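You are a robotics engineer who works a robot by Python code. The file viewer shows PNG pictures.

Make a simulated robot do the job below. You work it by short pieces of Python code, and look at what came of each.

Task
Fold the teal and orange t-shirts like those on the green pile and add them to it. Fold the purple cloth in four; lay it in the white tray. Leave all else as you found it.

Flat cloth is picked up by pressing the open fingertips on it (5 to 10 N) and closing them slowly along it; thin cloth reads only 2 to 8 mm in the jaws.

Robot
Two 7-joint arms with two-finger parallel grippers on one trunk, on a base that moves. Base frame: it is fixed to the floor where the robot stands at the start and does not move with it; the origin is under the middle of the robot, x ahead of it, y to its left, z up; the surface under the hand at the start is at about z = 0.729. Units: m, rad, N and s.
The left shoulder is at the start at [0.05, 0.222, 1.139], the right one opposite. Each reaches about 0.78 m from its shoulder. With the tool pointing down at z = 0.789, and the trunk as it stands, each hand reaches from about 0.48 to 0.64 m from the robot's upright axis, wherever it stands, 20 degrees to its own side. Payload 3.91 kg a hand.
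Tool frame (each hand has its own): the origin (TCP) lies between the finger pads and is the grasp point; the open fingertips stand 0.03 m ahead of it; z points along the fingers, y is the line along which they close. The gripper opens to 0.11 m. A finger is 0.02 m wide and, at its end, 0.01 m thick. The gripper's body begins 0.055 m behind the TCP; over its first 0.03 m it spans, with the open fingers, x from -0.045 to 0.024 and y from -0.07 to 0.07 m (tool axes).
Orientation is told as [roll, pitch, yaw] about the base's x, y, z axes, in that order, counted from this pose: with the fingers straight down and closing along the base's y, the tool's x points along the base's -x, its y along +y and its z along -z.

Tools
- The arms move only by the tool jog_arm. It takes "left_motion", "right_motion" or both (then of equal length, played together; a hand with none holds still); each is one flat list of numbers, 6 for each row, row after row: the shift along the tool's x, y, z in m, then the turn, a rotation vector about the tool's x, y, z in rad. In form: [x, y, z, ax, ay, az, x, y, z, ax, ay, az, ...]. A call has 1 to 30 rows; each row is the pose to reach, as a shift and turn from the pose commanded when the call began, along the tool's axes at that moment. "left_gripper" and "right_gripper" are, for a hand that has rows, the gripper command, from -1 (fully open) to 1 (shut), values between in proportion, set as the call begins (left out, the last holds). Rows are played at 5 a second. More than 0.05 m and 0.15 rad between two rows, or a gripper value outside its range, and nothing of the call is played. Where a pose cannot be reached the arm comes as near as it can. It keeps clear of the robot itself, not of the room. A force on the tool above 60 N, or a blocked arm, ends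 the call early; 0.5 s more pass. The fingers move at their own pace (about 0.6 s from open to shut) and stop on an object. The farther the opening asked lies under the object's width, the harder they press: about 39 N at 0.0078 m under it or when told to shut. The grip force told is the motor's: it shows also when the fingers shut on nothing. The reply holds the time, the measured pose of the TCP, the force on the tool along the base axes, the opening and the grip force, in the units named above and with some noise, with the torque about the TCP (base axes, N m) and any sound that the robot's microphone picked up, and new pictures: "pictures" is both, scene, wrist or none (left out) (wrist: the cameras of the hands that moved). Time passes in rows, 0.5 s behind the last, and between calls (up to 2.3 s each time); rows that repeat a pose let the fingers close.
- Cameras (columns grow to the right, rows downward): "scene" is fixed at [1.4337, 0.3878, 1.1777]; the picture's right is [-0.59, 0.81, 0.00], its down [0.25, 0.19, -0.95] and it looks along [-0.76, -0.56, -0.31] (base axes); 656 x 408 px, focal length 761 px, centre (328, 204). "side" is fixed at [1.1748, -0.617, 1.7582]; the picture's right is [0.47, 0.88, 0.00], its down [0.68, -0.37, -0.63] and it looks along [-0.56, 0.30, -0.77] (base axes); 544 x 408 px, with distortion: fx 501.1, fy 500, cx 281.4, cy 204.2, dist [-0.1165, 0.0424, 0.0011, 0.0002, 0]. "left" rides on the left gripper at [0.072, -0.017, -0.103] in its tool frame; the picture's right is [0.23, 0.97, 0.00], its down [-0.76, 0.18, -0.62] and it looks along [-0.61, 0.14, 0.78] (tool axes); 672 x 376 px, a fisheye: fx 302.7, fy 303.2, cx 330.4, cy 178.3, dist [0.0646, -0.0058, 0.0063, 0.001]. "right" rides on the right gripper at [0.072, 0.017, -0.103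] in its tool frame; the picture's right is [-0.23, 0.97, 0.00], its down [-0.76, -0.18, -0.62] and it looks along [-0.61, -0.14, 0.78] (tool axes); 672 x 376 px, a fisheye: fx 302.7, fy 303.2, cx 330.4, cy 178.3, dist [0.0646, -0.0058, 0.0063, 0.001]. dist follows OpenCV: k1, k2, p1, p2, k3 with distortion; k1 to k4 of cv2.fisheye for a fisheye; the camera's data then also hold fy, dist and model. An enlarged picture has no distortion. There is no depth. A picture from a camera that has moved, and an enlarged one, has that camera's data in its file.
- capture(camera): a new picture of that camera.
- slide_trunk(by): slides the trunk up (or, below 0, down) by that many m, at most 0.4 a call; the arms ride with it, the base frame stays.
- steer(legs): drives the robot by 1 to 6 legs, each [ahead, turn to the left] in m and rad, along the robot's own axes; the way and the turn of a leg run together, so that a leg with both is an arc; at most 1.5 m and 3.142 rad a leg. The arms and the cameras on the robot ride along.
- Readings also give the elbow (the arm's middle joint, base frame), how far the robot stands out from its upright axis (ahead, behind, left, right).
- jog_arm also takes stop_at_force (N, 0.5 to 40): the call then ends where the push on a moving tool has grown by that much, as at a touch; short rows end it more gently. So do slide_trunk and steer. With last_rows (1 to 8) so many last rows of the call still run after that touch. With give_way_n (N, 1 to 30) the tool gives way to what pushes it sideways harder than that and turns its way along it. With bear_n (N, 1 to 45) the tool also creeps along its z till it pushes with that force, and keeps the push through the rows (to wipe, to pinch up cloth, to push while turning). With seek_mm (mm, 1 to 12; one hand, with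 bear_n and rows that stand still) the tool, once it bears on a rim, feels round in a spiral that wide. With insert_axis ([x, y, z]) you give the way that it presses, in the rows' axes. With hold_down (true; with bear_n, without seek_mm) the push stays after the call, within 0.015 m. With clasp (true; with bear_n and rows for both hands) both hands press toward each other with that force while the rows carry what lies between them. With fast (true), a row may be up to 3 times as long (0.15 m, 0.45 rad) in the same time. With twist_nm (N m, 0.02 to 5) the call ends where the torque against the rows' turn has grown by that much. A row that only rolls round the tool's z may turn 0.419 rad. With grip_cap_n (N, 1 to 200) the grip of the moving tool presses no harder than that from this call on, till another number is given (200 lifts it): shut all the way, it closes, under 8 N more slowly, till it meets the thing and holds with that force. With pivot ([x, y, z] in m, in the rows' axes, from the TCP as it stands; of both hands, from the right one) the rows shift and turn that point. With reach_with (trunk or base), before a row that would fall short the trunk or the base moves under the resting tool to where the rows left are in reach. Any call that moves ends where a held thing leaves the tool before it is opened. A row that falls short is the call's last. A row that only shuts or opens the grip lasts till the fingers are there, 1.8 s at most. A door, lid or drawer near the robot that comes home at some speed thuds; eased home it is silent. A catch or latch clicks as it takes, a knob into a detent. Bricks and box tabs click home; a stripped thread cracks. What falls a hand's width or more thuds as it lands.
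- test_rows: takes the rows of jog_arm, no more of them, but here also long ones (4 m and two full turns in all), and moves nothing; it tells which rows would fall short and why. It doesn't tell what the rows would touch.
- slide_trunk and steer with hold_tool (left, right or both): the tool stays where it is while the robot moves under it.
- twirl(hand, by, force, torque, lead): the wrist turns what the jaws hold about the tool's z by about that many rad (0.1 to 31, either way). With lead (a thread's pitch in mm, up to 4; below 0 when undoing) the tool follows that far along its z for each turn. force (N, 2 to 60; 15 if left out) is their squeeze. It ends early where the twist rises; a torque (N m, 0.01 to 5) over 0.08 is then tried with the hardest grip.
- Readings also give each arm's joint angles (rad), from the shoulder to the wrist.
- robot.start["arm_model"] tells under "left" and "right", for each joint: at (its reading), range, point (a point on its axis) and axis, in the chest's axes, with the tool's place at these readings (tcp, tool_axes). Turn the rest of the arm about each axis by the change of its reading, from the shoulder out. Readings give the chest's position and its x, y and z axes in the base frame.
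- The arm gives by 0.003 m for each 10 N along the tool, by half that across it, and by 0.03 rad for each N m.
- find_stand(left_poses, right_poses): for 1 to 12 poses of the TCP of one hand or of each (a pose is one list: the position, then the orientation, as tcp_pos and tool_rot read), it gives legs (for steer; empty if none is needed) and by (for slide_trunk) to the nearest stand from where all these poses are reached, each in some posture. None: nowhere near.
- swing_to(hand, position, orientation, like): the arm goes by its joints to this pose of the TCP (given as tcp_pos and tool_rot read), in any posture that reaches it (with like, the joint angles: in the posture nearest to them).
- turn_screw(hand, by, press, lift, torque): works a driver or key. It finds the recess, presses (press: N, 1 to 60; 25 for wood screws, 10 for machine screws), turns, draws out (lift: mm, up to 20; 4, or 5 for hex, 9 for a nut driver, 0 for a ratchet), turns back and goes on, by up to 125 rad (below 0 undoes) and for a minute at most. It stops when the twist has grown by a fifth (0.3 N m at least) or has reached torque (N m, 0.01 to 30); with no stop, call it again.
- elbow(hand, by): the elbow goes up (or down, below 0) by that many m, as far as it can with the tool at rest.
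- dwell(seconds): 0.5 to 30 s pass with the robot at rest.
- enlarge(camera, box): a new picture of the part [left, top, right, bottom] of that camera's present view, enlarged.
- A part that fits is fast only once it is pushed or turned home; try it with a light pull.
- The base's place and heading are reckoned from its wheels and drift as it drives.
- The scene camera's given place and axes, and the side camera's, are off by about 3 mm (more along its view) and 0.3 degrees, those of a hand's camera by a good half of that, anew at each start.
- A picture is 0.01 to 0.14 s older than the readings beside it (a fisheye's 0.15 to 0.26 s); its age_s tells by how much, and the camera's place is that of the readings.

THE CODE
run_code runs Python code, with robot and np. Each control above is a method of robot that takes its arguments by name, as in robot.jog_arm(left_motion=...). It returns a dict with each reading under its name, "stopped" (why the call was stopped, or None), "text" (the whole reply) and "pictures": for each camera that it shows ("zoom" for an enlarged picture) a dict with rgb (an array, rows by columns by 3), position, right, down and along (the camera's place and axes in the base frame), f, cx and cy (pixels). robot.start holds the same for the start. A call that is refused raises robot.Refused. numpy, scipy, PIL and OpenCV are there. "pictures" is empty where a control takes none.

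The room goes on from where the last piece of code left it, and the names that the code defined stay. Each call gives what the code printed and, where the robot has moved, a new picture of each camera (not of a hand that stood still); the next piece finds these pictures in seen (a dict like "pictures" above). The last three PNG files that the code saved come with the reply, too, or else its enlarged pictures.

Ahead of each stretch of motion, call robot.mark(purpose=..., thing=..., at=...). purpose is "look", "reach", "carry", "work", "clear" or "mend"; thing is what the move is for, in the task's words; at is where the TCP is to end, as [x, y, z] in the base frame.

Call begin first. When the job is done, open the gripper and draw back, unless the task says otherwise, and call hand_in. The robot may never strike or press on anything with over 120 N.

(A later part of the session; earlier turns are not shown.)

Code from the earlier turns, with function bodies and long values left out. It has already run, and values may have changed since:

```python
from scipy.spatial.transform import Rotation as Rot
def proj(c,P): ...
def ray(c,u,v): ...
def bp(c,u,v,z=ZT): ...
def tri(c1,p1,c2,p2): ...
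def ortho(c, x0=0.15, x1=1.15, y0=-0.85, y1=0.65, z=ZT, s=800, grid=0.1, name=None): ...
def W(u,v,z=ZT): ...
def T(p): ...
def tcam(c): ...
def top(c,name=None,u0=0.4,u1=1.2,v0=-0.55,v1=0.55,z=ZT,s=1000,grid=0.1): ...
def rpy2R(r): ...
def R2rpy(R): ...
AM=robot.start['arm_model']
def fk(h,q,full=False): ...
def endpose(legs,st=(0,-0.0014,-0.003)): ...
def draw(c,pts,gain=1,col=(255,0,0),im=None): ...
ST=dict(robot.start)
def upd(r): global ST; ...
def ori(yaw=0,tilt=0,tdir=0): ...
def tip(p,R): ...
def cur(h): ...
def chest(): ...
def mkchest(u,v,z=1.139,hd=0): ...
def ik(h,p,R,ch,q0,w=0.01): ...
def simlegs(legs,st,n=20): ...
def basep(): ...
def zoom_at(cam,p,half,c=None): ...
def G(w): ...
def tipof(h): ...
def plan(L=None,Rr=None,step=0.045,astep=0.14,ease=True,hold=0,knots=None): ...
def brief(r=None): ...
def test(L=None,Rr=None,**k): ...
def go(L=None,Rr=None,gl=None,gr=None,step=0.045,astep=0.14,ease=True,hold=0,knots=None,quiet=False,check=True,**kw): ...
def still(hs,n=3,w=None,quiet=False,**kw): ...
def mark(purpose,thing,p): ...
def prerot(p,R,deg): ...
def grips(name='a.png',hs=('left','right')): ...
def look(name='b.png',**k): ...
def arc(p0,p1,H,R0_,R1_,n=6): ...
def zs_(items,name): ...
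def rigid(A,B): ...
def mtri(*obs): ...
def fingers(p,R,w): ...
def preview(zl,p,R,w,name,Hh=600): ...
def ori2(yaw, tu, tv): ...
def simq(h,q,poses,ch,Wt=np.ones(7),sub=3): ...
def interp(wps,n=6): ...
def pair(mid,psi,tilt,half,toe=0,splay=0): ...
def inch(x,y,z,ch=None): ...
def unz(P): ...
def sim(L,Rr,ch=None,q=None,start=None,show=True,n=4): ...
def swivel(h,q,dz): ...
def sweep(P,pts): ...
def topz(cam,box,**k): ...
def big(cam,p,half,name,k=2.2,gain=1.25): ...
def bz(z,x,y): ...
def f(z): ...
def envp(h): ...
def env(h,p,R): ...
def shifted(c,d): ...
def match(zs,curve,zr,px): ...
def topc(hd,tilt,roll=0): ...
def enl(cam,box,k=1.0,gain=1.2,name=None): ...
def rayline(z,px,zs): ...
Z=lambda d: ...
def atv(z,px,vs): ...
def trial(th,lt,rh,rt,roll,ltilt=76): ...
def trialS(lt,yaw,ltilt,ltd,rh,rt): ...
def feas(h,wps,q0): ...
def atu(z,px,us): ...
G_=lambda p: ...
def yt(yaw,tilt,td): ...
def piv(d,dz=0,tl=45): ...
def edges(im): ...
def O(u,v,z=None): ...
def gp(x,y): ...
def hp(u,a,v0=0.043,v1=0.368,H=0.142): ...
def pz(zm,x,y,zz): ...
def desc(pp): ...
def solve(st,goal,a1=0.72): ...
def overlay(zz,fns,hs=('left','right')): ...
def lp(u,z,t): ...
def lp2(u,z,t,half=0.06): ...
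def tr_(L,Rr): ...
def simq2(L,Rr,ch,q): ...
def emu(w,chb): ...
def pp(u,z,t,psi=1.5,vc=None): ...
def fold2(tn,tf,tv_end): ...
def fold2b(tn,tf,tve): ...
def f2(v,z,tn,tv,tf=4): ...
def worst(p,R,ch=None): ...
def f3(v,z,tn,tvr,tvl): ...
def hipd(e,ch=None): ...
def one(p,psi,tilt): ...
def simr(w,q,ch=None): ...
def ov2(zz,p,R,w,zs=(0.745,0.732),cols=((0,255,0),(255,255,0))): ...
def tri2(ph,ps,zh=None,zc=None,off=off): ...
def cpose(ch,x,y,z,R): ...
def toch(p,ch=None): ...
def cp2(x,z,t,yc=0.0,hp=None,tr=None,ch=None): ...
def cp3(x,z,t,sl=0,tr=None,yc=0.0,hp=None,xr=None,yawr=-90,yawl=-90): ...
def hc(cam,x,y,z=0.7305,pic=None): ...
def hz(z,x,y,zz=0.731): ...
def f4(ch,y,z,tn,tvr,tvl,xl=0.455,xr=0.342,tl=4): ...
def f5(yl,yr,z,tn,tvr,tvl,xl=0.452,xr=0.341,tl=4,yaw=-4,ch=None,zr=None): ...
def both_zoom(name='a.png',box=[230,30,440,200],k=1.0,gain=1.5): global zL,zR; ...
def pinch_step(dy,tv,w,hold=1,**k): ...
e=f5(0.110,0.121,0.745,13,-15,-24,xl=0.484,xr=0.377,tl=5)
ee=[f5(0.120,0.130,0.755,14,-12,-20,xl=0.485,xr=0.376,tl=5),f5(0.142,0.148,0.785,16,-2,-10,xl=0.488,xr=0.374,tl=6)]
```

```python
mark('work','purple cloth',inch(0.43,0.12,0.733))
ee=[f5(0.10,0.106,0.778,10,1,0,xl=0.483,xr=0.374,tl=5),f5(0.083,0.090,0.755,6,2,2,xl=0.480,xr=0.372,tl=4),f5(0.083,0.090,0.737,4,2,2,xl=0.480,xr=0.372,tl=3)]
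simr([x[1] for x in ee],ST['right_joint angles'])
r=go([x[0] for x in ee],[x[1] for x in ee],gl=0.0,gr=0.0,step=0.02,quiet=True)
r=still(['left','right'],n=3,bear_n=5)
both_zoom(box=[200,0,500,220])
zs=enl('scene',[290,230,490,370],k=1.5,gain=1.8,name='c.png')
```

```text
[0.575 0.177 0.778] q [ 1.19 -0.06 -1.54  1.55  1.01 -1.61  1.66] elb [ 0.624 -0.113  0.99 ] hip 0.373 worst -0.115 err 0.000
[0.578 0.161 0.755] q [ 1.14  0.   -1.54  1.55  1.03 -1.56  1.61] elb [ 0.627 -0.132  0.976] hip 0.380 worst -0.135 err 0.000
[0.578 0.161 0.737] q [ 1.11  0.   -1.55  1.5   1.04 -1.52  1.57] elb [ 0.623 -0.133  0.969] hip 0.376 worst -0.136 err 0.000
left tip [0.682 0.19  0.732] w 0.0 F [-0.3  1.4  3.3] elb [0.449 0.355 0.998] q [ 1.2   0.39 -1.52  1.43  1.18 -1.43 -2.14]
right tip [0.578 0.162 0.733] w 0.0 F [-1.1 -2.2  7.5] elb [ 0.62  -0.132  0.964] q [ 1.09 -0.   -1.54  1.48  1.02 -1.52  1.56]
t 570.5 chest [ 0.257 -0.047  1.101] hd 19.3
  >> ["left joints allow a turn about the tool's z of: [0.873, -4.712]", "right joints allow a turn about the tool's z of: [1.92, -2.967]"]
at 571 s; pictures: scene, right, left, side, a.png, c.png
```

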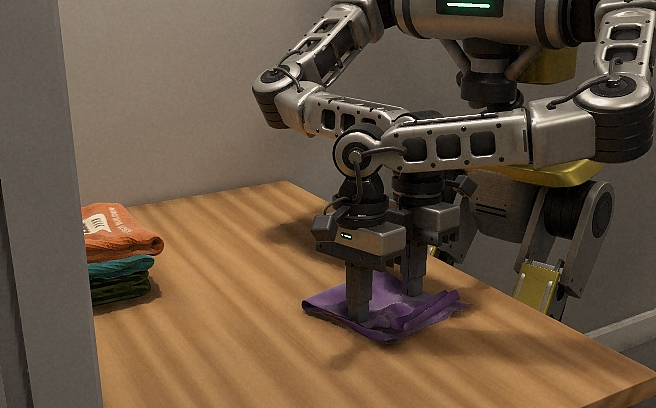

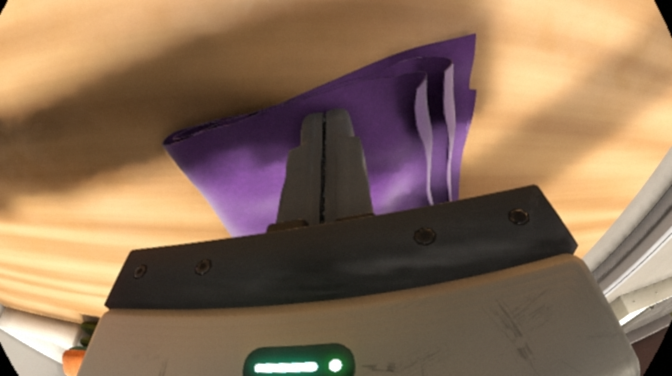

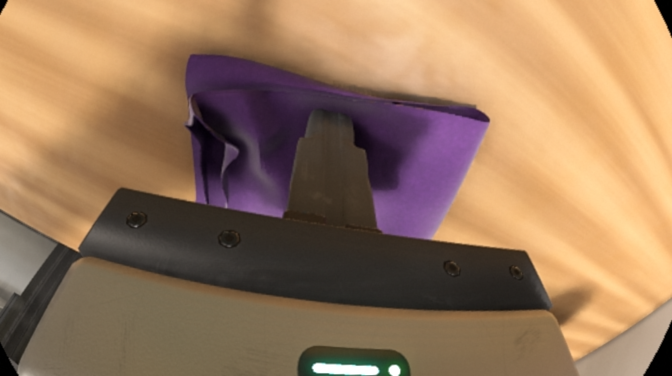

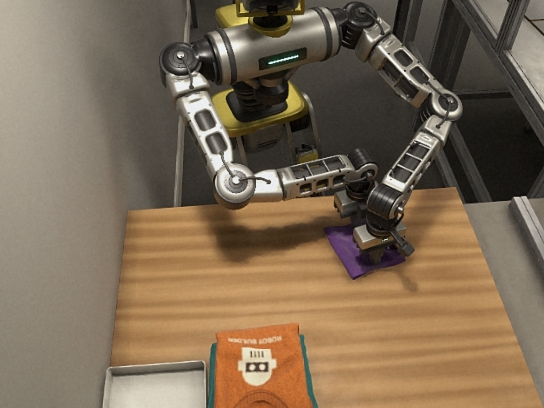

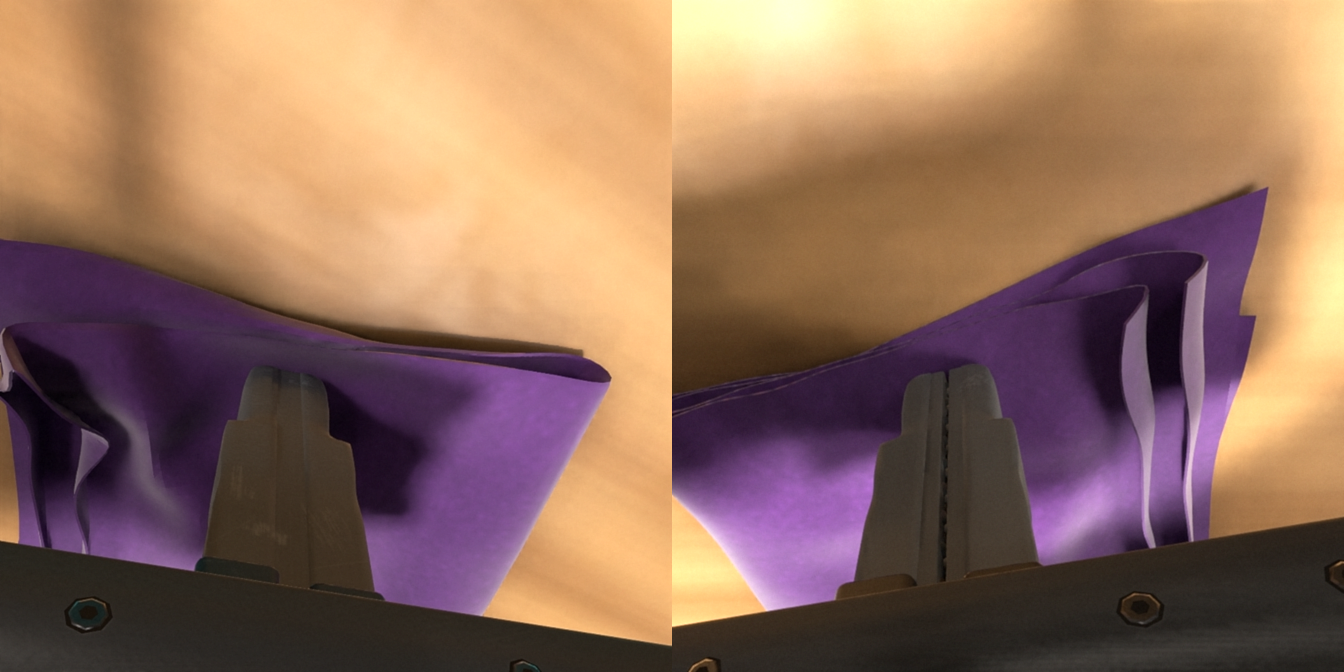

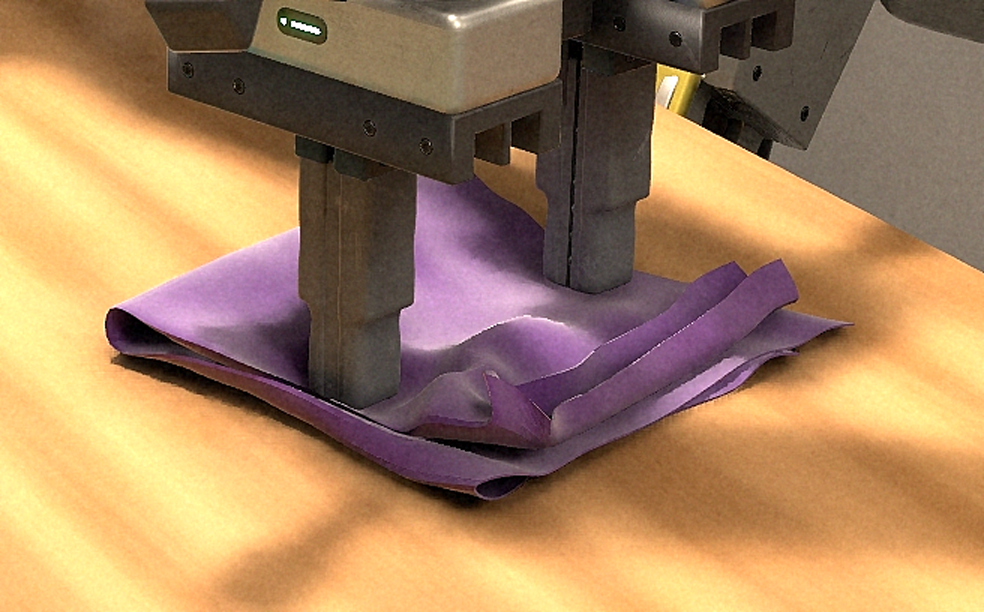

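```python
def iron_step(dy,w,tv=2,bn=5,hold=0):
    ch=chest(); d=ch[1]@Z(-4)@np.array([0,dy,0]); e=f5(0,0,0,4,tv,tv,tl=3)
    return go([(tipof('left')+d,e[0][1])],[(tipof('right')+d,e[1][1])],gl=w,gr=w,step=0.017,ease=False,hold=hold,bear_n=bn,quiet=True)
iron_step(0.015,0.03); r=iron_step(0.016,0.062,tv=1.5,hold=1); brief(r)
both_zoom(box=[200,0,500,220])
zs=enl('scene',[290,230,490,370],k=1.5,gain=1.8,name='c.png')
zp=enl('side',[300,180,430,300],k=1.5,gain=1.3,name='b.png')
```

```text
left tip [0.675 0.22  0.732] w 0.062 F [0.1 1.5 3. ] elb [0.433 0.375 1.   ] q [ 1.19  0.47 -1.51  1.47  1.19 -1.42 -2.19]
right tip [0.571 0.191 0.734] w 0.0623 F [-0.4 -3.2  3. ] elb [ 0.606 -0.102  0.967] q [ 1.09 -0.12 -1.53  1.35  1.02 -1.53  1.53]
t 572.1 chest [ 0.257 -0.047  1.1  ] hd 19.3
  >> ["left joints allow a turn about the tool's z of: [0.873, -4.538]", "right joints allow a turn about the tool's z of: [1.92, -2.967]"]
at 572 s; pictures: scene, right, left, side, a.png, c.png, b.png
```

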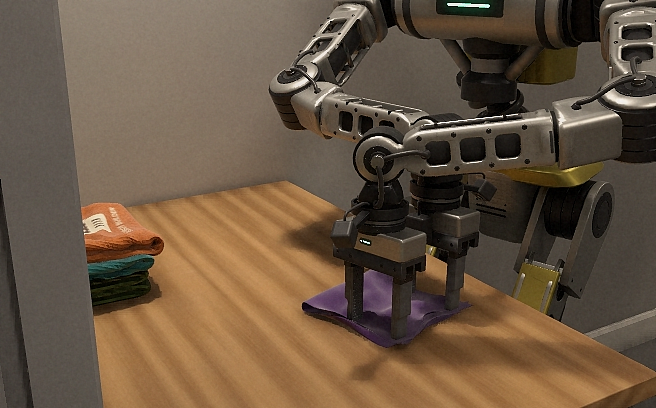

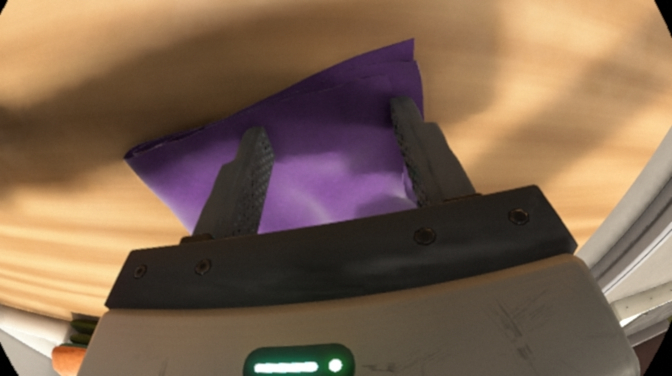

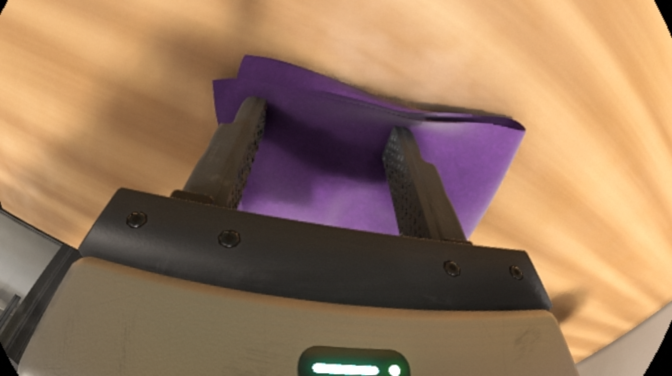

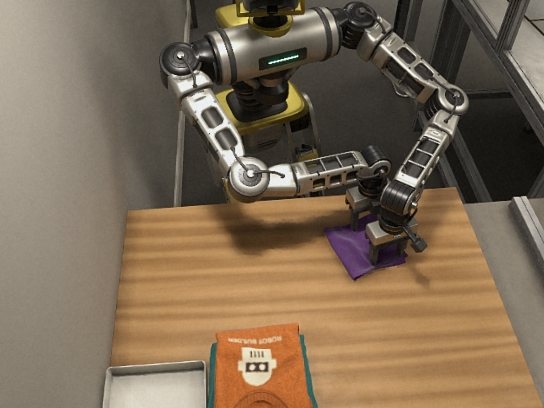

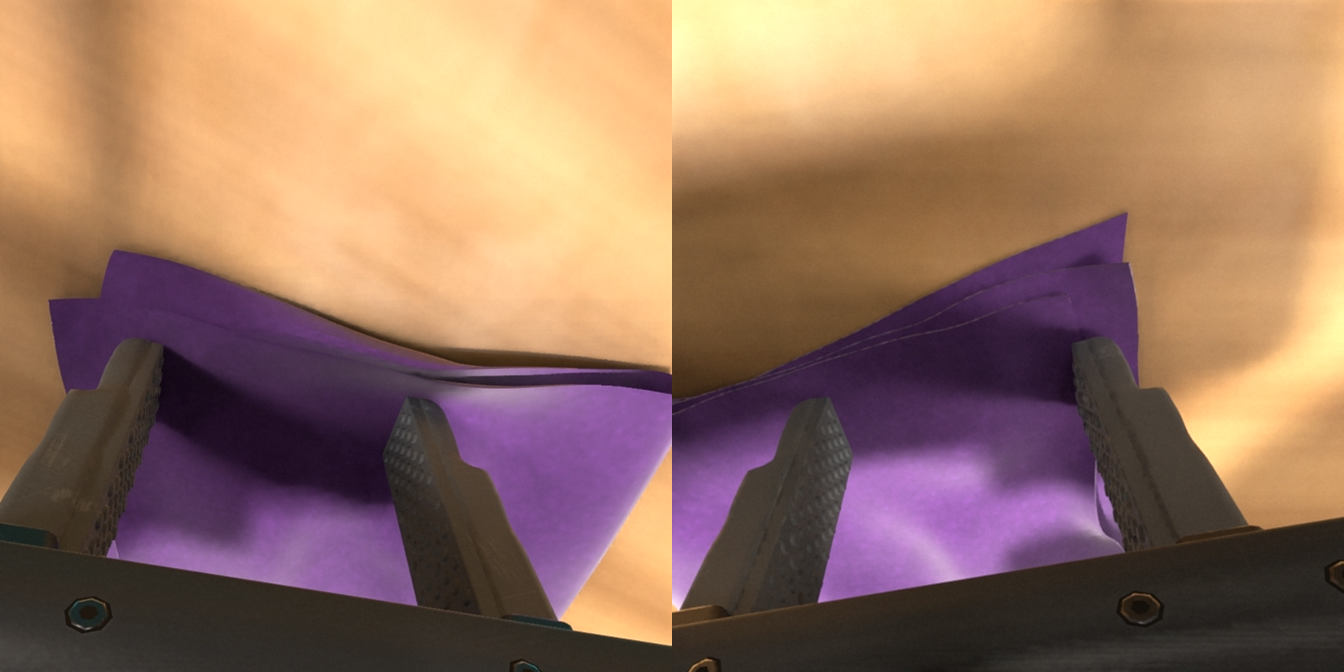

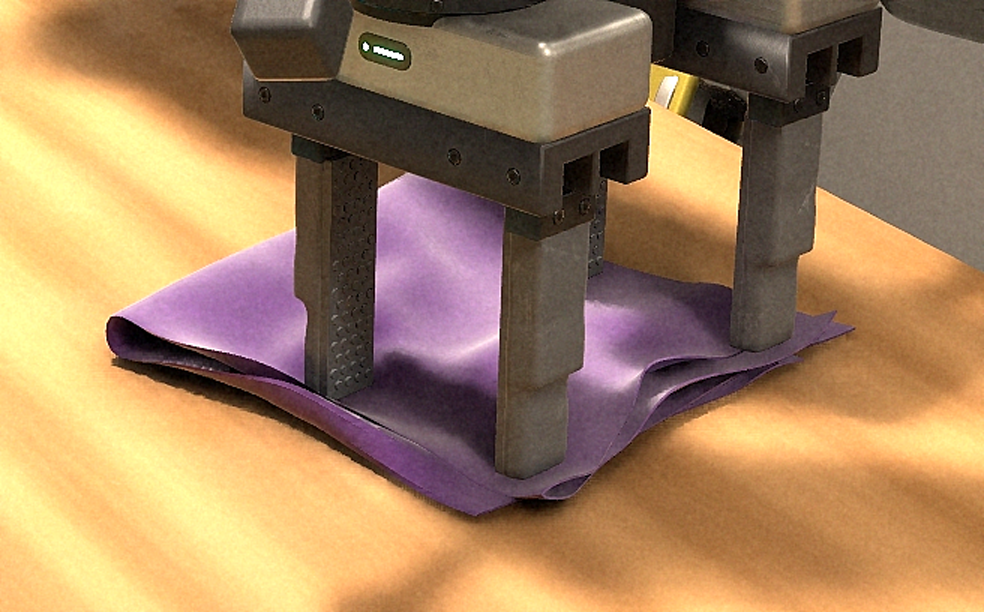

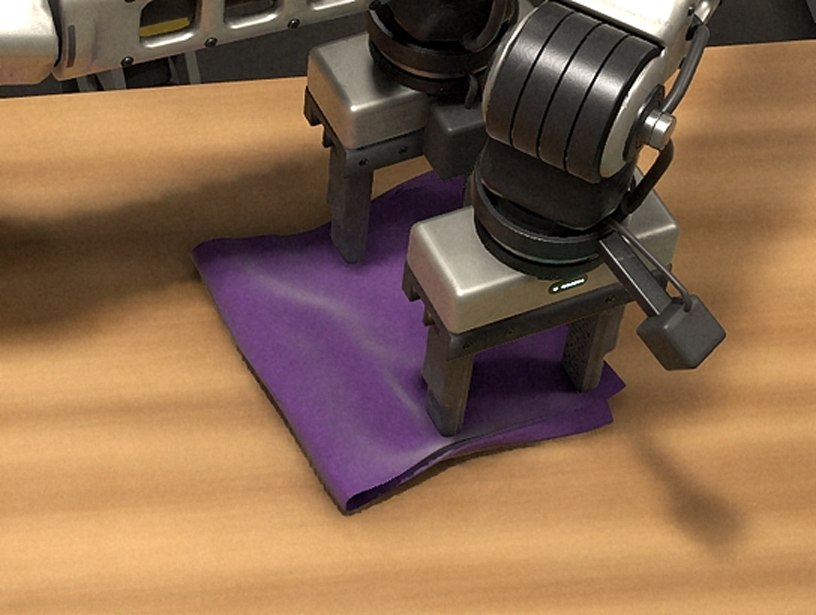

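```python
def oriS(head,lean=0,splay=0):
    "right hand, leading direction head (deg), fingers lean forward by lean, body splayed left by splay"
    return Z(head)@Rot.from_euler('x',-splay,degrees=True).as_matrix()@ori(90,lean,0)
print(oriS(0,0,10)[:,2], oriS(0,40,0)[:,2])
c0=chest()[0]; hd=19.3
pc=inch(0.429,0.083,0.733); print(pc)
SL=[((pc[0],pc[1],0.733),-75,0),((0.69,0.03,0.733),-72,2),((0.735,-0.11,0.733),-68,5),((0.75,-0.22,0.733),-48,8),((0.76,-0.29,0.733),-20,10),((0.77,-0.32,0.733),0,10)]
TR=[((0.835,-0.32,0.733),0,0,10),((0.87,-0.32,0.79),-3,15,9),((0.93,-0.32,0.80),-6,25,8),((1.0,-0.32,0.77),-8,35,7),((1.055,-0.32,0.748),-8,40,7)]
def envmin(p,R): E=env('right',p,R); return E[:,1].min(),E[:,1].max(),E[:,2].min()
for zt in (1.10,1.16):
  chx=mkchest(c0[0],c0[1],zt,hd)
  for dz in (-0.04,-0.07):
    print('== trunk',zt,'swivel',dz)
    q=simq('right',ST['right_joint angles'],interp([(tipof('right')+[0,0,zt-1.10],cur('right')[1]),((0.69,0.03,0.76),oriS(-72,0,0))],8),chx)[-1][0]
    q=swivel('right',q,dz)
    w=[(p,oriS(h,0,s)) for p,h,s in SL[1:]]+[(p,oriS(h,l,s)) for p,h,l,s in TR]
    simr(w,q,chx)
for p,R in w: print(np.round(envmin(p,R),3))
```

```text
[ 0.    -0.174 -0.985] [ 0.643  0.    -0.766]
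[0.634 0.173 0.733]
== trunk 1.1 swivel -0.04
[0.69  0.03  0.733] q [ 0.97  0.38 -1.24  1.55  1.05 -1.65  1.09] elb [ 0.632 -0.249  0.945] hip 0.426 worst -0.251 err 0.000
[ 0.735 -0.11   0.733] q [ 0.93  0.75 -1.17  1.65  1.18 -1.6   0.76] elb [ 0.618 -0.358  0.969] hip 0.477 worst -0.36 err 0.000
[ 0.75  -0.22   0.733] q [ 0.92  1.   -1.18  1.66  1.25 -1.56  0.22] elb [ 0.593 -0.42   0.999] hip 0.502 worst -0.421 err 0.000
[ 0.76  -0.29   0.733] q [ 0.92  1.14 -1.22  1.67  1.22 -1.51 -0.37] elb [ 0.573 -0.45   1.02 ] hip 0.513 worst -0.45 err 0.000
[ 0.77  -0.32   0.733] q [ 0.91  1.22 -1.25  1.67  1.2  -1.43 -0.76] elb [ 0.562 -0.464  1.031] hip 0.517 worst -0.464 err 0.000
[ 0.835 -0.32   0.733] q [ 1.    1.04 -1.23  1.34  1.19 -1.46 -0.94] elb [ 0.594 -0.427  1.016] hip 0.508 worst -0.427 err 0.000
[ 0.87 -0.32  0.79] q [ 1.04  1.15 -1.19  1.52  1.07 -1.37 -0.81] elb [ 0.581 -0.449  1.037] hip 0.516 worst -0.449 err 0.000
[ 0.93 -0.32  0.8 ] q [ 1.07  1.07 -1.18  1.38  0.95 -1.24 -0.8 ] elb [ 0.595 -0.431  1.03 ] hip 0.512 worst -0.433 err 0.000
[ 1.   -0.32  0.77] q [ 1.05  0.9  -1.2   1.07  0.8  -0.98 -0.8 ] elb [ 0.618 -0.39   1.007] hip 0.498 worst -0.392 err 0.000
[ 1.055 -0.32   0.748] q [ 1.1   0.65 -1.19  0.58  0.81 -0.73 -0.98] elb [ 0.644 -0.323  0.995] hip 0.476 worst -0.324 err 0.000
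== trunk 1.1 swivel -0.07
[0.69  0.03  0.733] q [ 0.85  0.33 -1.06  1.55  0.91 -1.76  1.02] elb [ 0.612 -0.241  0.917] hip 0.405 worst -0.251 err 0.000
[ 0.735 -0.11   0.733] q [ 0.79  0.69 -0.96  1.65  1.06 -1.72  0.71] elb [ 0.603 -0.35   0.939] hip 0.460 worst -0.36 err 0.000
[ 0.75  -0.22   0.733] q [ 0.76  0.95 -0.95  1.66  1.15 -1.66  0.18] elb [ 0.582 -0.415  0.973] hip 0.492 worst -0.421 err 0.000
[ 0.76  -0.29   0.733] q [ 0.75  1.11 -0.99  1.67  1.15 -1.58 -0.4 ] elb [ 0.565 -0.448  0.999] hip 0.506 worst -0.45 err 0.000
[ 0.77  -0.32   0.733] q [ 0.74  1.19 -1.02  1.67  1.14 -1.49 -0.78] elb [ 0.555 -0.463  1.013] hip 0.512 worst -0.464 err 0.000
[ 0.835 -0.32   0.733] q [ 0.87  1.01 -1.02  1.34  1.1  -1.53 -0.97] elb [ 0.588 -0.424  0.997] hip 0.502 worst -0.427 err 0.000
[ 0.87 -0.32  0.79] q [ 0.89  1.12 -0.97  1.52  1.   -1.44 -0.85] elb [ 0.577 -0.446  1.017] hip 0.511 worst -0.449 err 0.000
[ 0.93 -0.32  0.8 ] q [ 0.93  1.04 -0.97  1.38  0.87 -1.3  -0.85] elb [ 0.591 -0.428  1.01 ] hip 0.507 worst -0.433 err 0.000
[ 1.   -0.32  0.77] q [ 0.95  0.86 -0.99  1.07  0.71 -1.03 -0.86] elb [ 0.612 -0.386  0.989] hip 0.492 worst -0.392 err 0.000
[ 1.055 -0.32   0.748] q [ 1.05  0.63 -1.    0.58  0.68 -0.76 -1.03] elb [ 0.641 -0.32   0.985] hip 0.471 worst -0.324 err 0.000
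== trunk 1.16 swivel -0.04
[0.69  0.03  0.733] q [ 0.89  0.35 -1.28  1.43  0.97 -1.52  1.03] elb [ 0.618 -0.243  0.984] hip 0.411 worst -0.244 err 0.000
[ 0.735 -0.11   0.733] q [ 0.86  0.71 -1.22  1.53  1.11 -1.47  0.72] elb [ 0.611 -0.348  1.009] hip 0.465 worst -0.349 err 0.000
[ 0.75  -0.22   0.733] q [ 0.85  0.94 -1.24  1.53  1.19 -1.43  0.18] elb [ 0.592 -0.407  1.038] hip 0.492 worst -0.407 err 0.000
[ 0.76  -0.29   0.733] q [ 0.85  1.07 -1.29  1.54  1.17 -1.37 -0.38] elb [ 0.578 -0.436  1.059] hip 0.505 worst -0.436 err 0.000
[ 0.77  -0.32   0.733] q [ 0.86  1.13 -1.32  1.54  1.15 -1.29 -0.76] elb [ 0.569 -0.45   1.07 ] hip 0.510 worst -0.45 err 0.000
[ 0.835 -0.32   0.733] q [ 0.94  0.96 -1.3   1.2   1.18 -1.31 -0.95] elb [ 0.599 -0.41   1.056] hip 0.499 worst -0.41 err 0.000
[ 0.87 -0.32  0.79] q [ 0.98  1.1  -1.27  1.43  1.03 -1.22 -0.78] elb [ 0.585 -0.439  1.08 ] hip 0.511 worst -0.439 err 0.000
[ 0.93 -0.32  0.8 ] q [ 1.01  1.02 -1.26  1.28  0.92 -1.09 -0.76] elb [ 0.598 -0.42   1.073] hip 0.506 worst -0.421 err 0.000
[ 1.   -0.32  0.77] q [ 1.    0.81 -1.26  0.9   0.79 -0.82 -0.77] elb [ 0.621 -0.369  1.047] hip 0.486 worst -0.369 err 0.000
[ 1.055 -0.32   0.748] q [ 1.08  0.53 -1.38  0.33  0.99 -0.54 -1.01] elb [ 0.645 -0.288  1.038] hip 0.457 worst -0.26 err 0.011
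== trunk 1.16 swivel -0.07
[0.69  0.03  0.733] q [ 0.76  0.29 -1.08  1.43  0.81 -1.63  0.94] elb [ 0.595 -0.237  0.956] hip 0.388 worst -0.244 err 0.000
[ 0.735 -0.11   0.733] q [ 0.71  0.65 -0.99  1.53  0.97 -1.59  0.65] elb [ 0.592 -0.341  0.979] hip 0.446 worst -0.349 err 0.000
[ 0.75  -0.22   0.733] q [ 0.68  0.89 -0.99  1.53  1.08 -1.53  0.13] elb [ 0.578 -0.403  1.011] hip 0.480 worst -0.407 err 0.000
[ 0.76  -0.29   0.733] q [ 0.68  1.03 -1.05  1.54  1.08 -1.45 -0.42] elb [ 0.566 -0.435  1.036] hip 0.496 worst -0.436 err 0.000
[ 0.77  -0.32   0.733] q [ 0.68  1.1  -1.08  1.54  1.07 -1.36 -0.8 ] elb [ 0.558 -0.45   1.05 ] hip 0.503 worst -0.45 err 0.000
[ 0.835 -0.32   0.733] q [ 0.81  0.93 -1.07  1.2   1.06 -1.39 -0.99] elb [ 0.59  -0.408  1.035] hip 0.491 worst -0.41 err 0.000
[ 0.87 -0.32  0.79] q [ 0.82  1.06 -1.03  1.43  0.95 -1.29 -0.83] elb [ 0.577 -0.437  1.058] hip 0.505 worst -0.439 err 0.000
[ 0.93 -0.32  0.8 ] q [ 0.86  0.98 -1.02  1.28  0.83 -1.16 -0.82] elb [ 0.591 -0.417  1.051] hip 0.499 worst -0.421 err 0.000
[ 1.   -0.32  0.77] q [ 0.9   0.78 -1.03  0.9   0.68 -0.88 -0.85] elb [ 0.614 -0.365  1.029] hip 0.479 worst -0.369 err 0.000
[ 1.055 -0.32   0.748] q [ 1.05  0.49 -1.14  0.27  0.84 -0.55 -1.1 ] elb [ 0.644 -0.279  1.033] hip 0.452 worst -0.26 err 0.009
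[-0.043  0.112  0.816]
[-0.181 -0.023  0.814]
[-0.285 -0.123  0.811]
[-0.371 -0.198  0.809]
[-0.403 -0.248  0.809]
[-0.403 -0.248  0.809]
[-0.405 -0.249  0.846]
[-0.404 -0.246  0.841]
[-0.403 -0.244  0.794]
[-0.403 -0.245  0.762]
at 572 s; pictures: none, as the robot has not moved
```

```python
rgR=np.array(AM['right']['range'])
def family(q,ch,sgn=-1,n=260):
    q=np.array(q,float); P,Rt=fk('right',q); out=[]; prev=None
    for it in range(n):
        P1,R1,pts,ax=fk('right',q,True); J=np.vstack([np.cross(ax,P1-pts).T,ax.T]); nv=np.linalg.svd(J)[2][-1]
        if prev is None:
            g=fk('right',q+1e-3*nv,True)[2][3][2]-pts[3][2]; nv=nv*np.sign(g)*sgn
        elif nv@prev<0: nv=-nv
        prev=nv; out.append((q.copy(),ch[0]+ch[1]@pts[3]))
        q=q+0.02*nv+np.linalg.pinv(J)@np.r_[P-P1,Rot.from_matrix(Rt@R1.T).as_rotvec()]
        if (q<rgR[:,0]).any() or (q>rgR[:,1]).any(): break
    return out
allw=[(p,oriS(h,0,s)) for p,h,s in SL[1:]]+[(p,oriS(h,l,s)) for p,h,l,s in TR]
for zt in (1.10,1.15,1.20):
    chx=mkchest(c0[0],c0[1],zt,hd); print('trunk',zt)
    q=simq('right',ST['right_joint angles'],interp([(tipof('right')+[0,0,zt-1.10],cur('right')[1]),allw[0]],8),chx)[-1][0]; last=allw[0]
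    for w_ in allw:
        o=simq('right',q,interp([last,w_],4),chx)[-1]; q=o[0]; last=w_
        F=[x for x in family(q,chx) if hipd(x[1],chx)>0.27 and x[1][2]>0.795]
        b=max(F,key=lambda x:x[1][1]); ok=[x for x in F if x[1][1]>-0.335]
        print(w_[0],'err %.3f'%o[2],'best elb',b[1].round(3),'q6 %.2f'%b[0][5],'| at -0.335:',(ok[0][1].round(3),ok[0][0].round(2)) if ok else None)
```

```text
trunk 1.1
(0.69, 0.03, 0.733) err 0.000 best elb [ 0.541 -0.19   0.856] q6 -2.00 | at -0.335: (array([ 0.651, -0.251,  0.982]), array([ 1.13,  0.41, -1.46,  1.56,  1.2 , -1.51,  1.16]))
(0.735, -0.11, 0.733) err 0.000 best elb [ 0.556 -0.297  0.868] q6 -2.00 | at -0.335: (array([ 0.586, -0.334,  0.908]), array([ 0.66,  0.6 , -0.74,  1.65,  0.91, -1.84,  0.63]))
(0.75, -0.22, 0.733) err 0.000 best elb [ 0.542 -0.359  0.882] q6 -2.00 | at -0.335: None
(0.76, -0.29, 0.733) err 0.000 best elb [ 0.522 -0.377  0.878] q6 -2.01 | at -0.335: None
(0.77, -0.32, 0.733) err 0.000 best elb [ 0.507 -0.354  0.857] q6 -2.01 | at -0.335: None
(0.835, -0.32, 0.733) err 0.000 best elb [ 0.623 -0.096  1.011] q6 -1.25 | at -0.335: (array([ 0.559, -0.334,  0.883]), array([ 0.5 ,  0.52, -0.  ,  1.34,  0.3 , -1.9 , -1.4 ]))
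(0.87, -0.32, 0.79) err 0.000 best elb [ 0.617 -0.076  1.032] q6 -1.19 | at -0.335: (array([ 0.557, -0.334,  0.881]), array([ 0.49,  0.52,  0.09,  1.52,  0.24, -1.84, -1.4 ]))
(0.93, -0.32, 0.8) err 0.000 best elb [ 0.629 -0.091  1.044] q6 -1.01 | at -0.335: (array([ 0.575, -0.333,  0.897]), array([ 0.58,  0.54,  0.01,  1.38,  0.22, -1.61, -1.33]))
(1.0, -0.32, 0.77) err 0.000 best elb [ 0.642 -0.13   1.019] q6 -0.76 | at -0.335: (array([ 0.596, -0.334,  0.92 ]), array([ 0.7 ,  0.58, -0.22,  1.07,  0.27, -1.2 , -1.21]))
(1.055, -0.32, 0.748) err 0.000 best elb [ 0.656 -0.196  1.004] q6 -0.56 | at -0.335: (array([ 0.648, -0.324,  1.008]), array([ 1.17,  0.67, -1.44,  0.58,  0.96, -0.68, -0.92]))
trunk 1.15
(0.69, 0.03, 0.733) err 0.000 best elb [ 0.5   -0.168  0.888] q6 -1.90 | at -0.335: (array([ 0.642, -0.245,  1.013]), array([ 1.06,  0.38, -1.51,  1.45,  1.15, -1.41,  1.12]))
(0.735, -0.11, 0.733) err 0.000 best elb [ 0.488 -0.189  0.878] q6 -1.99 | at -0.335: (array([ 0.581, -0.335,  0.954]), array([ 0.64,  0.6 , -0.84,  1.55,  0.89, -1.68,  0.61]))
(0.75, -0.22, 0.733) err 0.000 best elb [ 0.503 -0.274  0.881] q6 -2.01 | at -0.335: (array([ 0.522, -0.335,  0.907]), array([ 0.33,  0.49, -0.22,  1.56,  0.52, -1.92, -0.21]))
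(0.76, -0.29, 0.733) err 0.000 best elb [ 0.546 -0.077  0.966] q6 -1.50 | at -0.335: (array([ 0.501, -0.334,  0.895]), array([ 0.25,  0.45,  0.02,  1.56,  0.29, -1.93, -0.95]))
(0.77, -0.32, 0.733) err 0.000 best elb [ 0.568 -0.079  0.988] q6 -1.35 | at -0.335: (array([ 0.492, -0.333,  0.891]), array([ 0.22,  0.43,  0.13,  1.57,  0.22, -1.87, -1.41]))
(0.835, -0.32, 0.733) err 0.000 best elb [ 0.623 -0.11   1.043] q6 -1.14 | at -0.335: (array([ 0.552, -0.334,  0.927]), array([ 0.46,  0.52, -0.05,  1.23,  0.32, -1.74, -1.38]))
(0.87, -0.32, 0.79) err 0.000 best elb [ 0.615 -0.084  1.059] q6 -1.09 | at -0.335: (array([ 0.542, -0.335,  0.92 ]), array([ 0.42,  0.5 ,  0.06,  1.45,  0.23, -1.69, -1.37]))
(0.93, -0.32, 0.8) err 0.000 best elb [ 0.627 -0.101  1.067] q6 -0.93 | at -0.335: (array([ 0.563, -0.333,  0.936]), array([ 0.52,  0.53, -0.02,  1.3 ,  0.22, -1.47, -1.31]))
(1.0, -0.32, 0.77) err 0.000 best elb [ 0.64  -0.148  1.044] q6 -0.66 | at -0.335: (array([ 0.595, -0.334,  0.969]), array([ 0.69,  0.59, -0.35,  0.93,  0.32, -1.03, -1.14]))
(1.055, -0.32, 0.748) err 0.005 best elb [ 0.651 -0.246  1.031] q6 -0.47 | at -0.335: (array([ 0.649, -0.275,  1.032]), array([ 1.12,  0.49, -1.46,  0.23,  1.14, -0.52, -1.1 ]))
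trunk 1.2
(0.69, 0.03, 0.733) err 0.000 best elb [ 0.497 -0.174  0.935] q6 -1.73 | at -0.335: (array([ 0.631, -0.233,  1.044]), array([ 1.  ,  0.33, -1.55,  1.32,  1.11, -1.3 ,  1.07]))
(0.735, -0.11, 0.733) err 0.000 best elb [ 0.482 -0.199  0.924] q6 -1.83 | at -0.335: (array([ 0.594, -0.335,  1.019]), array([ 0.73,  0.63, -1.11,  1.42,  0.99, -1.45,  0.64]))
(0.75, -0.22, 0.733) err 0.000 best elb [ 0.485 -0.191  0.926] q6 -1.82 | at -0.335: (array([ 0.518, -0.334,  0.954]), array([ 0.32,  0.49, -0.29,  1.43,  0.52, -1.75, -0.21]))
(0.76, -0.29, 0.733) err 0.000 best elb [ 0.566 -0.074  1.04 ] q6 -1.22 | at -0.335: (array([ 0.496, -0.334,  0.943]), array([ 0.23,  0.44, -0.04,  1.43,  0.3 , -1.76, -0.93]))
(0.77, -0.32, 0.733) err 0.000 best elb [ 0.572 -0.089  1.033] q6 -1.19 | at -0.335: (array([ 0.486, -0.333,  0.938]), array([ 0.2 ,  0.42,  0.08,  1.43,  0.23, -1.71, -1.38]))
(0.835, -0.32, 0.733) err 0.000 best elb [ 0.62  -0.129  1.068] q6 -1.06 | at -0.335: (array([ 0.552, -0.334,  0.978]), array([ 0.47,  0.52, -0.16,  1.07,  0.37, -1.57, -1.35]))
(0.87, -0.32, 0.79) err 0.000 best elb [ 0.615 -0.097  1.092] q6 -0.97 | at -0.335: (array([ 0.533, -0.335,  0.964]), array([ 0.38,  0.49,  0.02,  1.34,  0.24, -1.54, -1.35]))
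(0.93, -0.32, 0.8) err 0.000 best elb [ 0.626 -0.115  1.092] q6 -0.83 | at -0.335: (array([ 0.557, -0.334,  0.981]), array([ 0.49,  0.53, -0.08,  1.19,  0.24, -1.31, -1.26]))
(1.0, -0.32, 0.77) err 0.000 best elb [ 0.638 -0.176  1.07 ] q6 -0.55 | at -0.335: (array([ 0.609, -0.335,  1.038]), array([ 0.8 ,  0.64, -0.77,  0.72,  0.53, -0.81, -0.98]))
(1.055, -0.32, 0.748) err 0.025 best elb [ 0.641 -0.256  1.061] q6 -0.39 | at -0.335: (array([ 0.64 , -0.264,  1.061]), array([ 1.04,  0.44, -1.43,  0.17,  1.11, -0.44, -1.09]))
at 572 s; pictures: none, as the robot has not moved
```

```python
chx=mkchest(c0[0],c0[1],1.22,hd)
st=((pc[0],pc[1],0.733),oriS(-75,0,0))
q0=simq('right',ST['right_joint angles'],interp([(tipof('right')+[0,0,0.12],cur('right')[1]),st],8),chx)[-1]; print(q0[0].round(2),q0[1],hipd(q0[1],chx))
F=family(q0[0],chx)
for x in F[::8]: print(x[0].round(2),x[1].round(3),'hip %.3f'%hipd(x[1],chx))
qs=[x for x in F if hipd(x[1],chx)>0.28][-1][0]
simr(allw[:6],qs,chx);
```

```text
[ 0.96 -0.19 -1.58  0.8   1.05 -1.25  1.15] [ 0.575 -0.091  1.054] 0.32144594086370903
[ 0.96 -0.19 -1.58  0.8   1.05 -1.25  1.15] [ 0.575 -0.091  1.054] hip 0.321
[ 0.91 -0.19 -1.47  0.8   0.94 -1.29  1.13] [ 0.568 -0.092  1.045] hip 0.315
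[ 0.87 -0.2  -1.37  0.8   0.84 -1.32  1.1 ] [ 0.561 -0.093  1.037] hip 0.308
[ 0.82 -0.21 -1.27  0.8   0.74 -1.36  1.06] [ 0.552 -0.093  1.029] hip 0.300
[ 0.78 -0.23 -1.17  0.8   0.63 -1.39  1.02] [ 0.544 -0.092  1.022] hip 0.291
[ 0.73 -0.25 -1.07  0.8   0.53 -1.41  0.98] [ 0.534 -0.09   1.015] hip 0.281
[ 0.69 -0.27 -0.97  0.8   0.43 -1.43  0.94] [ 0.524 -0.088  1.01 ] hip 0.271
[ 0.66 -0.3  -0.87  0.8   0.32 -1.45  0.9 ] [ 0.514 -0.084  1.006] hip 0.260
[ 0.62 -0.33 -0.76  0.8   0.22 -1.46  0.85] [ 0.504 -0.08   1.003] hip 0.250
[ 0.59 -0.36 -0.66  0.8   0.11 -1.47  0.8 ] [ 0.494 -0.075  1.001] hip 0.239
[0.69  0.03  0.733] q [ 0.63  0.21 -0.99  1.25  0.65 -1.53  0.82] elb [ 0.565 -0.222  0.989] hip 0.354 worst -0.231 err 0.000
[ 0.735 -0.11   0.733] q [ 0.58  0.53 -0.89  1.36  0.82 -1.51  0.53] elb [ 0.57  -0.319  1.006] hip 0.415 worst -0.331 err 0.000
[ 0.75  -0.22   0.733] q [ 0.56  0.76 -0.9   1.36  0.94 -1.45  0.04] elb [ 0.564 -0.381  1.035] hip 0.454 worst -0.387 err 0.000
[ 0.76  -0.29   0.733] q [ 0.56  0.9  -0.96  1.37  0.97 -1.37 -0.49] elb [ 0.559 -0.414  1.059] hip 0.475 worst -0.416 err 0.000
[ 0.77  -0.32   0.733] q [ 0.56  0.98 -1.    1.37  0.97 -1.27 -0.85] elb [ 0.554 -0.429  1.072] hip 0.485 worst -0.431 err 0.000
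[ 0.835 -0.32   0.733] q [ 0.72  0.8  -1.    1.    0.98 -1.28 -1.07] elb [ 0.588 -0.38   1.062] hip 0.470 worst -0.383 err 0.000
at 572 s; pictures: none, as the robot has not moved
```

```python
q1=simr(allw[:2],q0[0],chx)
F=family(q1,chx)
for x in F[::10][:14]: print(x[0].round(2),x[1].round(3),'hip %.3f'%hipd(x[1],chx))
for lim in (0.29,0.275):
    qs=[x for x in F[:110] if hipd(x[1],chx)>lim][-1][0]; print('from',qs.round(2))
    q2=simr(allw[2:6],qs,chx)
chy=mkchest(c0[0],c0[1],1.10,hd)
o=simq('right',q2,[(tip(*allw[5]),allw[5][1])],mkchest(c0[0],c0[1],1.19,hd))[-1]
for zt in (1.16,1.13,1.10): o=simq('right',o[0],[(tip(*allw[5]),allw[5][1])],mkchest(c0[0],c0[1],zt,hd))[-1]
print(o[0].round(2),o[1])
simr(allw[6:],o[0],chy);
```

```text
[0.69  0.03  0.733] q [ 0.97  0.31 -1.57  1.25  1.09 -1.25  1.04] elb [ 0.626 -0.228  1.056] hip 0.411 worst -0.231 err 0.000
[ 0.735 -0.11   0.733] q [ 0.97  0.65 -1.55  1.36  1.21 -1.21  0.72] elb [ 0.625 -0.328  1.079] hip 0.463 worst -0.331 err 0.000
[ 0.97  0.65 -1.55  1.36  1.21 -1.21  0.72] [ 0.625 -0.328  1.079] hip 0.463
[ 0.88  0.65 -1.4   1.36  1.14 -1.27  0.69] [ 0.614 -0.33   1.063] hip 0.456
[ 0.79  0.63 -1.26  1.36  1.06 -1.34  0.65] [ 0.603 -0.331  1.047] hip 0.448
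[ 0.71  0.6  -1.12  1.36  0.97 -1.4   0.61] [ 0.591 -0.328  1.032] hip 0.437
[ 0.63  0.57 -0.98  1.36  0.89 -1.47  0.57] [ 0.579 -0.324  1.017] hip 0.425
[ 0.56  0.52 -0.85  1.36  0.79 -1.52  0.51] [ 0.566 -0.317  1.002] hip 0.410
[ 0.5   0.46 -0.72  1.36  0.7  -1.58  0.45] [ 0.552 -0.307  0.988] hip 0.394
[ 0.44  0.4  -0.59  1.36  0.59 -1.63  0.39] [ 0.539 -0.295  0.976] hip 0.376
[ 0.4   0.33 -0.47  1.36  0.49 -1.67  0.31] [ 0.526 -0.281  0.965] hip 0.357
[ 0.36  0.25 -0.36  1.35  0.37 -1.71  0.24] [ 0.514 -0.265  0.956] hip 0.337
[ 0.34  0.18 -0.25  1.35  0.26 -1.73  0.15] [ 0.502 -0.246  0.949] hip 0.316
[ 0.32  0.09 -0.14  1.35  0.14 -1.75  0.07] [ 0.492 -0.227  0.945] hip 0.296
[ 0.32  0.01 -0.03  1.35  0.02 -1.76 -0.02] [ 0.483 -0.206  0.943] hip 0.277
[ 0.32 -0.07  0.07  1.35 -0.1  -1.75 -0.1 ] [ 0.476 -0.185  0.944] hip 0.259
from [ 0.32  0.1  -0.15  1.35  0.15 -1.75  0.08]
[ 0.75  -0.22   0.733] q [ 0.29  0.35 -0.13  1.36  0.32 -1.75 -0.36] elb [ 0.502 -0.301  0.956] hip 0.353 worst -0.387 err 0.000
[ 0.76  -0.29   0.733] q [ 0.25  0.54 -0.19  1.37  0.43 -1.66 -0.83] elb [ 0.504 -0.354  0.975] hip 0.394 worst -0.416 err 0.000
[ 0.77  -0.32   0.733] q [ 0.22  0.64 -0.24  1.37  0.51 -1.56 -1.16] elb [ 0.502 -0.382  0.989] hip 0.415 worst -0.431 err 0.000
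[ 0.835 -0.32   0.733] q [ 0.5   0.57 -0.31  1.    0.48 -1.48 -1.3 ] elb [ 0.558 -0.342  1.006] hip 0.422 worst -0.383 err 0.000
from [ 0.32  0.1  -0.15  1.35  0.15 -1.75  0.08]
[ 0.75  -0.22   0.733] q [ 0.29  0.35 -0.13  1.36  0.32 -1.75 -0.36] elb [ 0.502 -0.301  0.956] hip 0.353 worst -0.387 err 0.000
[ 0.76  -0.29   0.733] q [ 0.25  0.54 -0.19  1.37  0.43 -1.66 -0.83] elb [ 0.504 -0.354  0.975] hip 0.394 worst -0.416 err 0.000
[ 0.77  -0.32   0.733] q [ 0.22  0.64 -0.24  1.37  0.51 -1.56 -1.16] elb [ 0.502 -0.382  0.989] hip 0.415 worst -0.431 err 0.000
[ 0.835 -0.32   0.733] q [ 0.5   0.57 -0.31  1.    0.48 -1.48 -1.3 ] elb [ 0.558 -0.342  1.006] hip 0.422 worst -0.383 err 0.000
[ 0.52  0.69 -0.23  1.34  0.56 -1.83 -1.24] [ 0.564 -0.372  0.908]
[ 0.87 -0.32  0.79] q [ 0.5   0.74 -0.17  1.52  0.52 -1.75 -1.18] elb [ 0.559 -0.387  0.914] hip 0.455 worst -0.449 err 0.000
[ 0.93 -0.32  0.8 ] q [ 0.59  0.7  -0.2   1.38  0.42 -1.55 -1.18] elb [ 0.577 -0.37   0.92 ] hip 0.455 worst -0.433 err 0.000
[ 1.   -0.32  0.77] q [ 0.7   0.61 -0.26  1.07  0.29 -1.19 -1.19] elb [ 0.596 -0.338  0.923] hip 0.448 worst -0.392 err 0.000
[ 1.055 -0.32   0.748] q [ 0.92  0.49 -0.31  0.58  0.23 -0.84 -1.26] elb [ 0.632 -0.294  0.955] hip 0.450 worst -0.324 err 0.000
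at 572 s; pictures: none, as the robot has not moved
```

```python
mark('clear','purple cloth',inch(0.43,0.12,0.85))
r=upd(robot.slide_trunk(by=0.12)); brief(r)
zs=enl('scene',[290,230,490,370],k=1.5,gain=1.8,name='c.png')
zp=enl('side',[300,180,430,300],k=1.5,gain=1.3,name='b.png')
both_zoom(box=[150,0,520,220])
```

```text
left tip [0.674 0.22  0.851] w 0.062 F [1.9 1.  0.2] elb [0.433 0.374 1.119] q [ 1.19  0.47 -1.51  1.47  1.18 -1.42 -2.19]
right tip [0.57  0.192 0.851] w 0.062 F [-0.7 -0.6 -1.1] elb [ 0.606 -0.103  1.084] q [ 1.09 -0.11 -1.54  1.36  1.02 -1.52  1.54]
t 574.2 chest [ 0.257 -0.047  1.22 ] hd 19.3
at 574 s; pictures: scene, right, left, side, c.png, b.png, a.png
```

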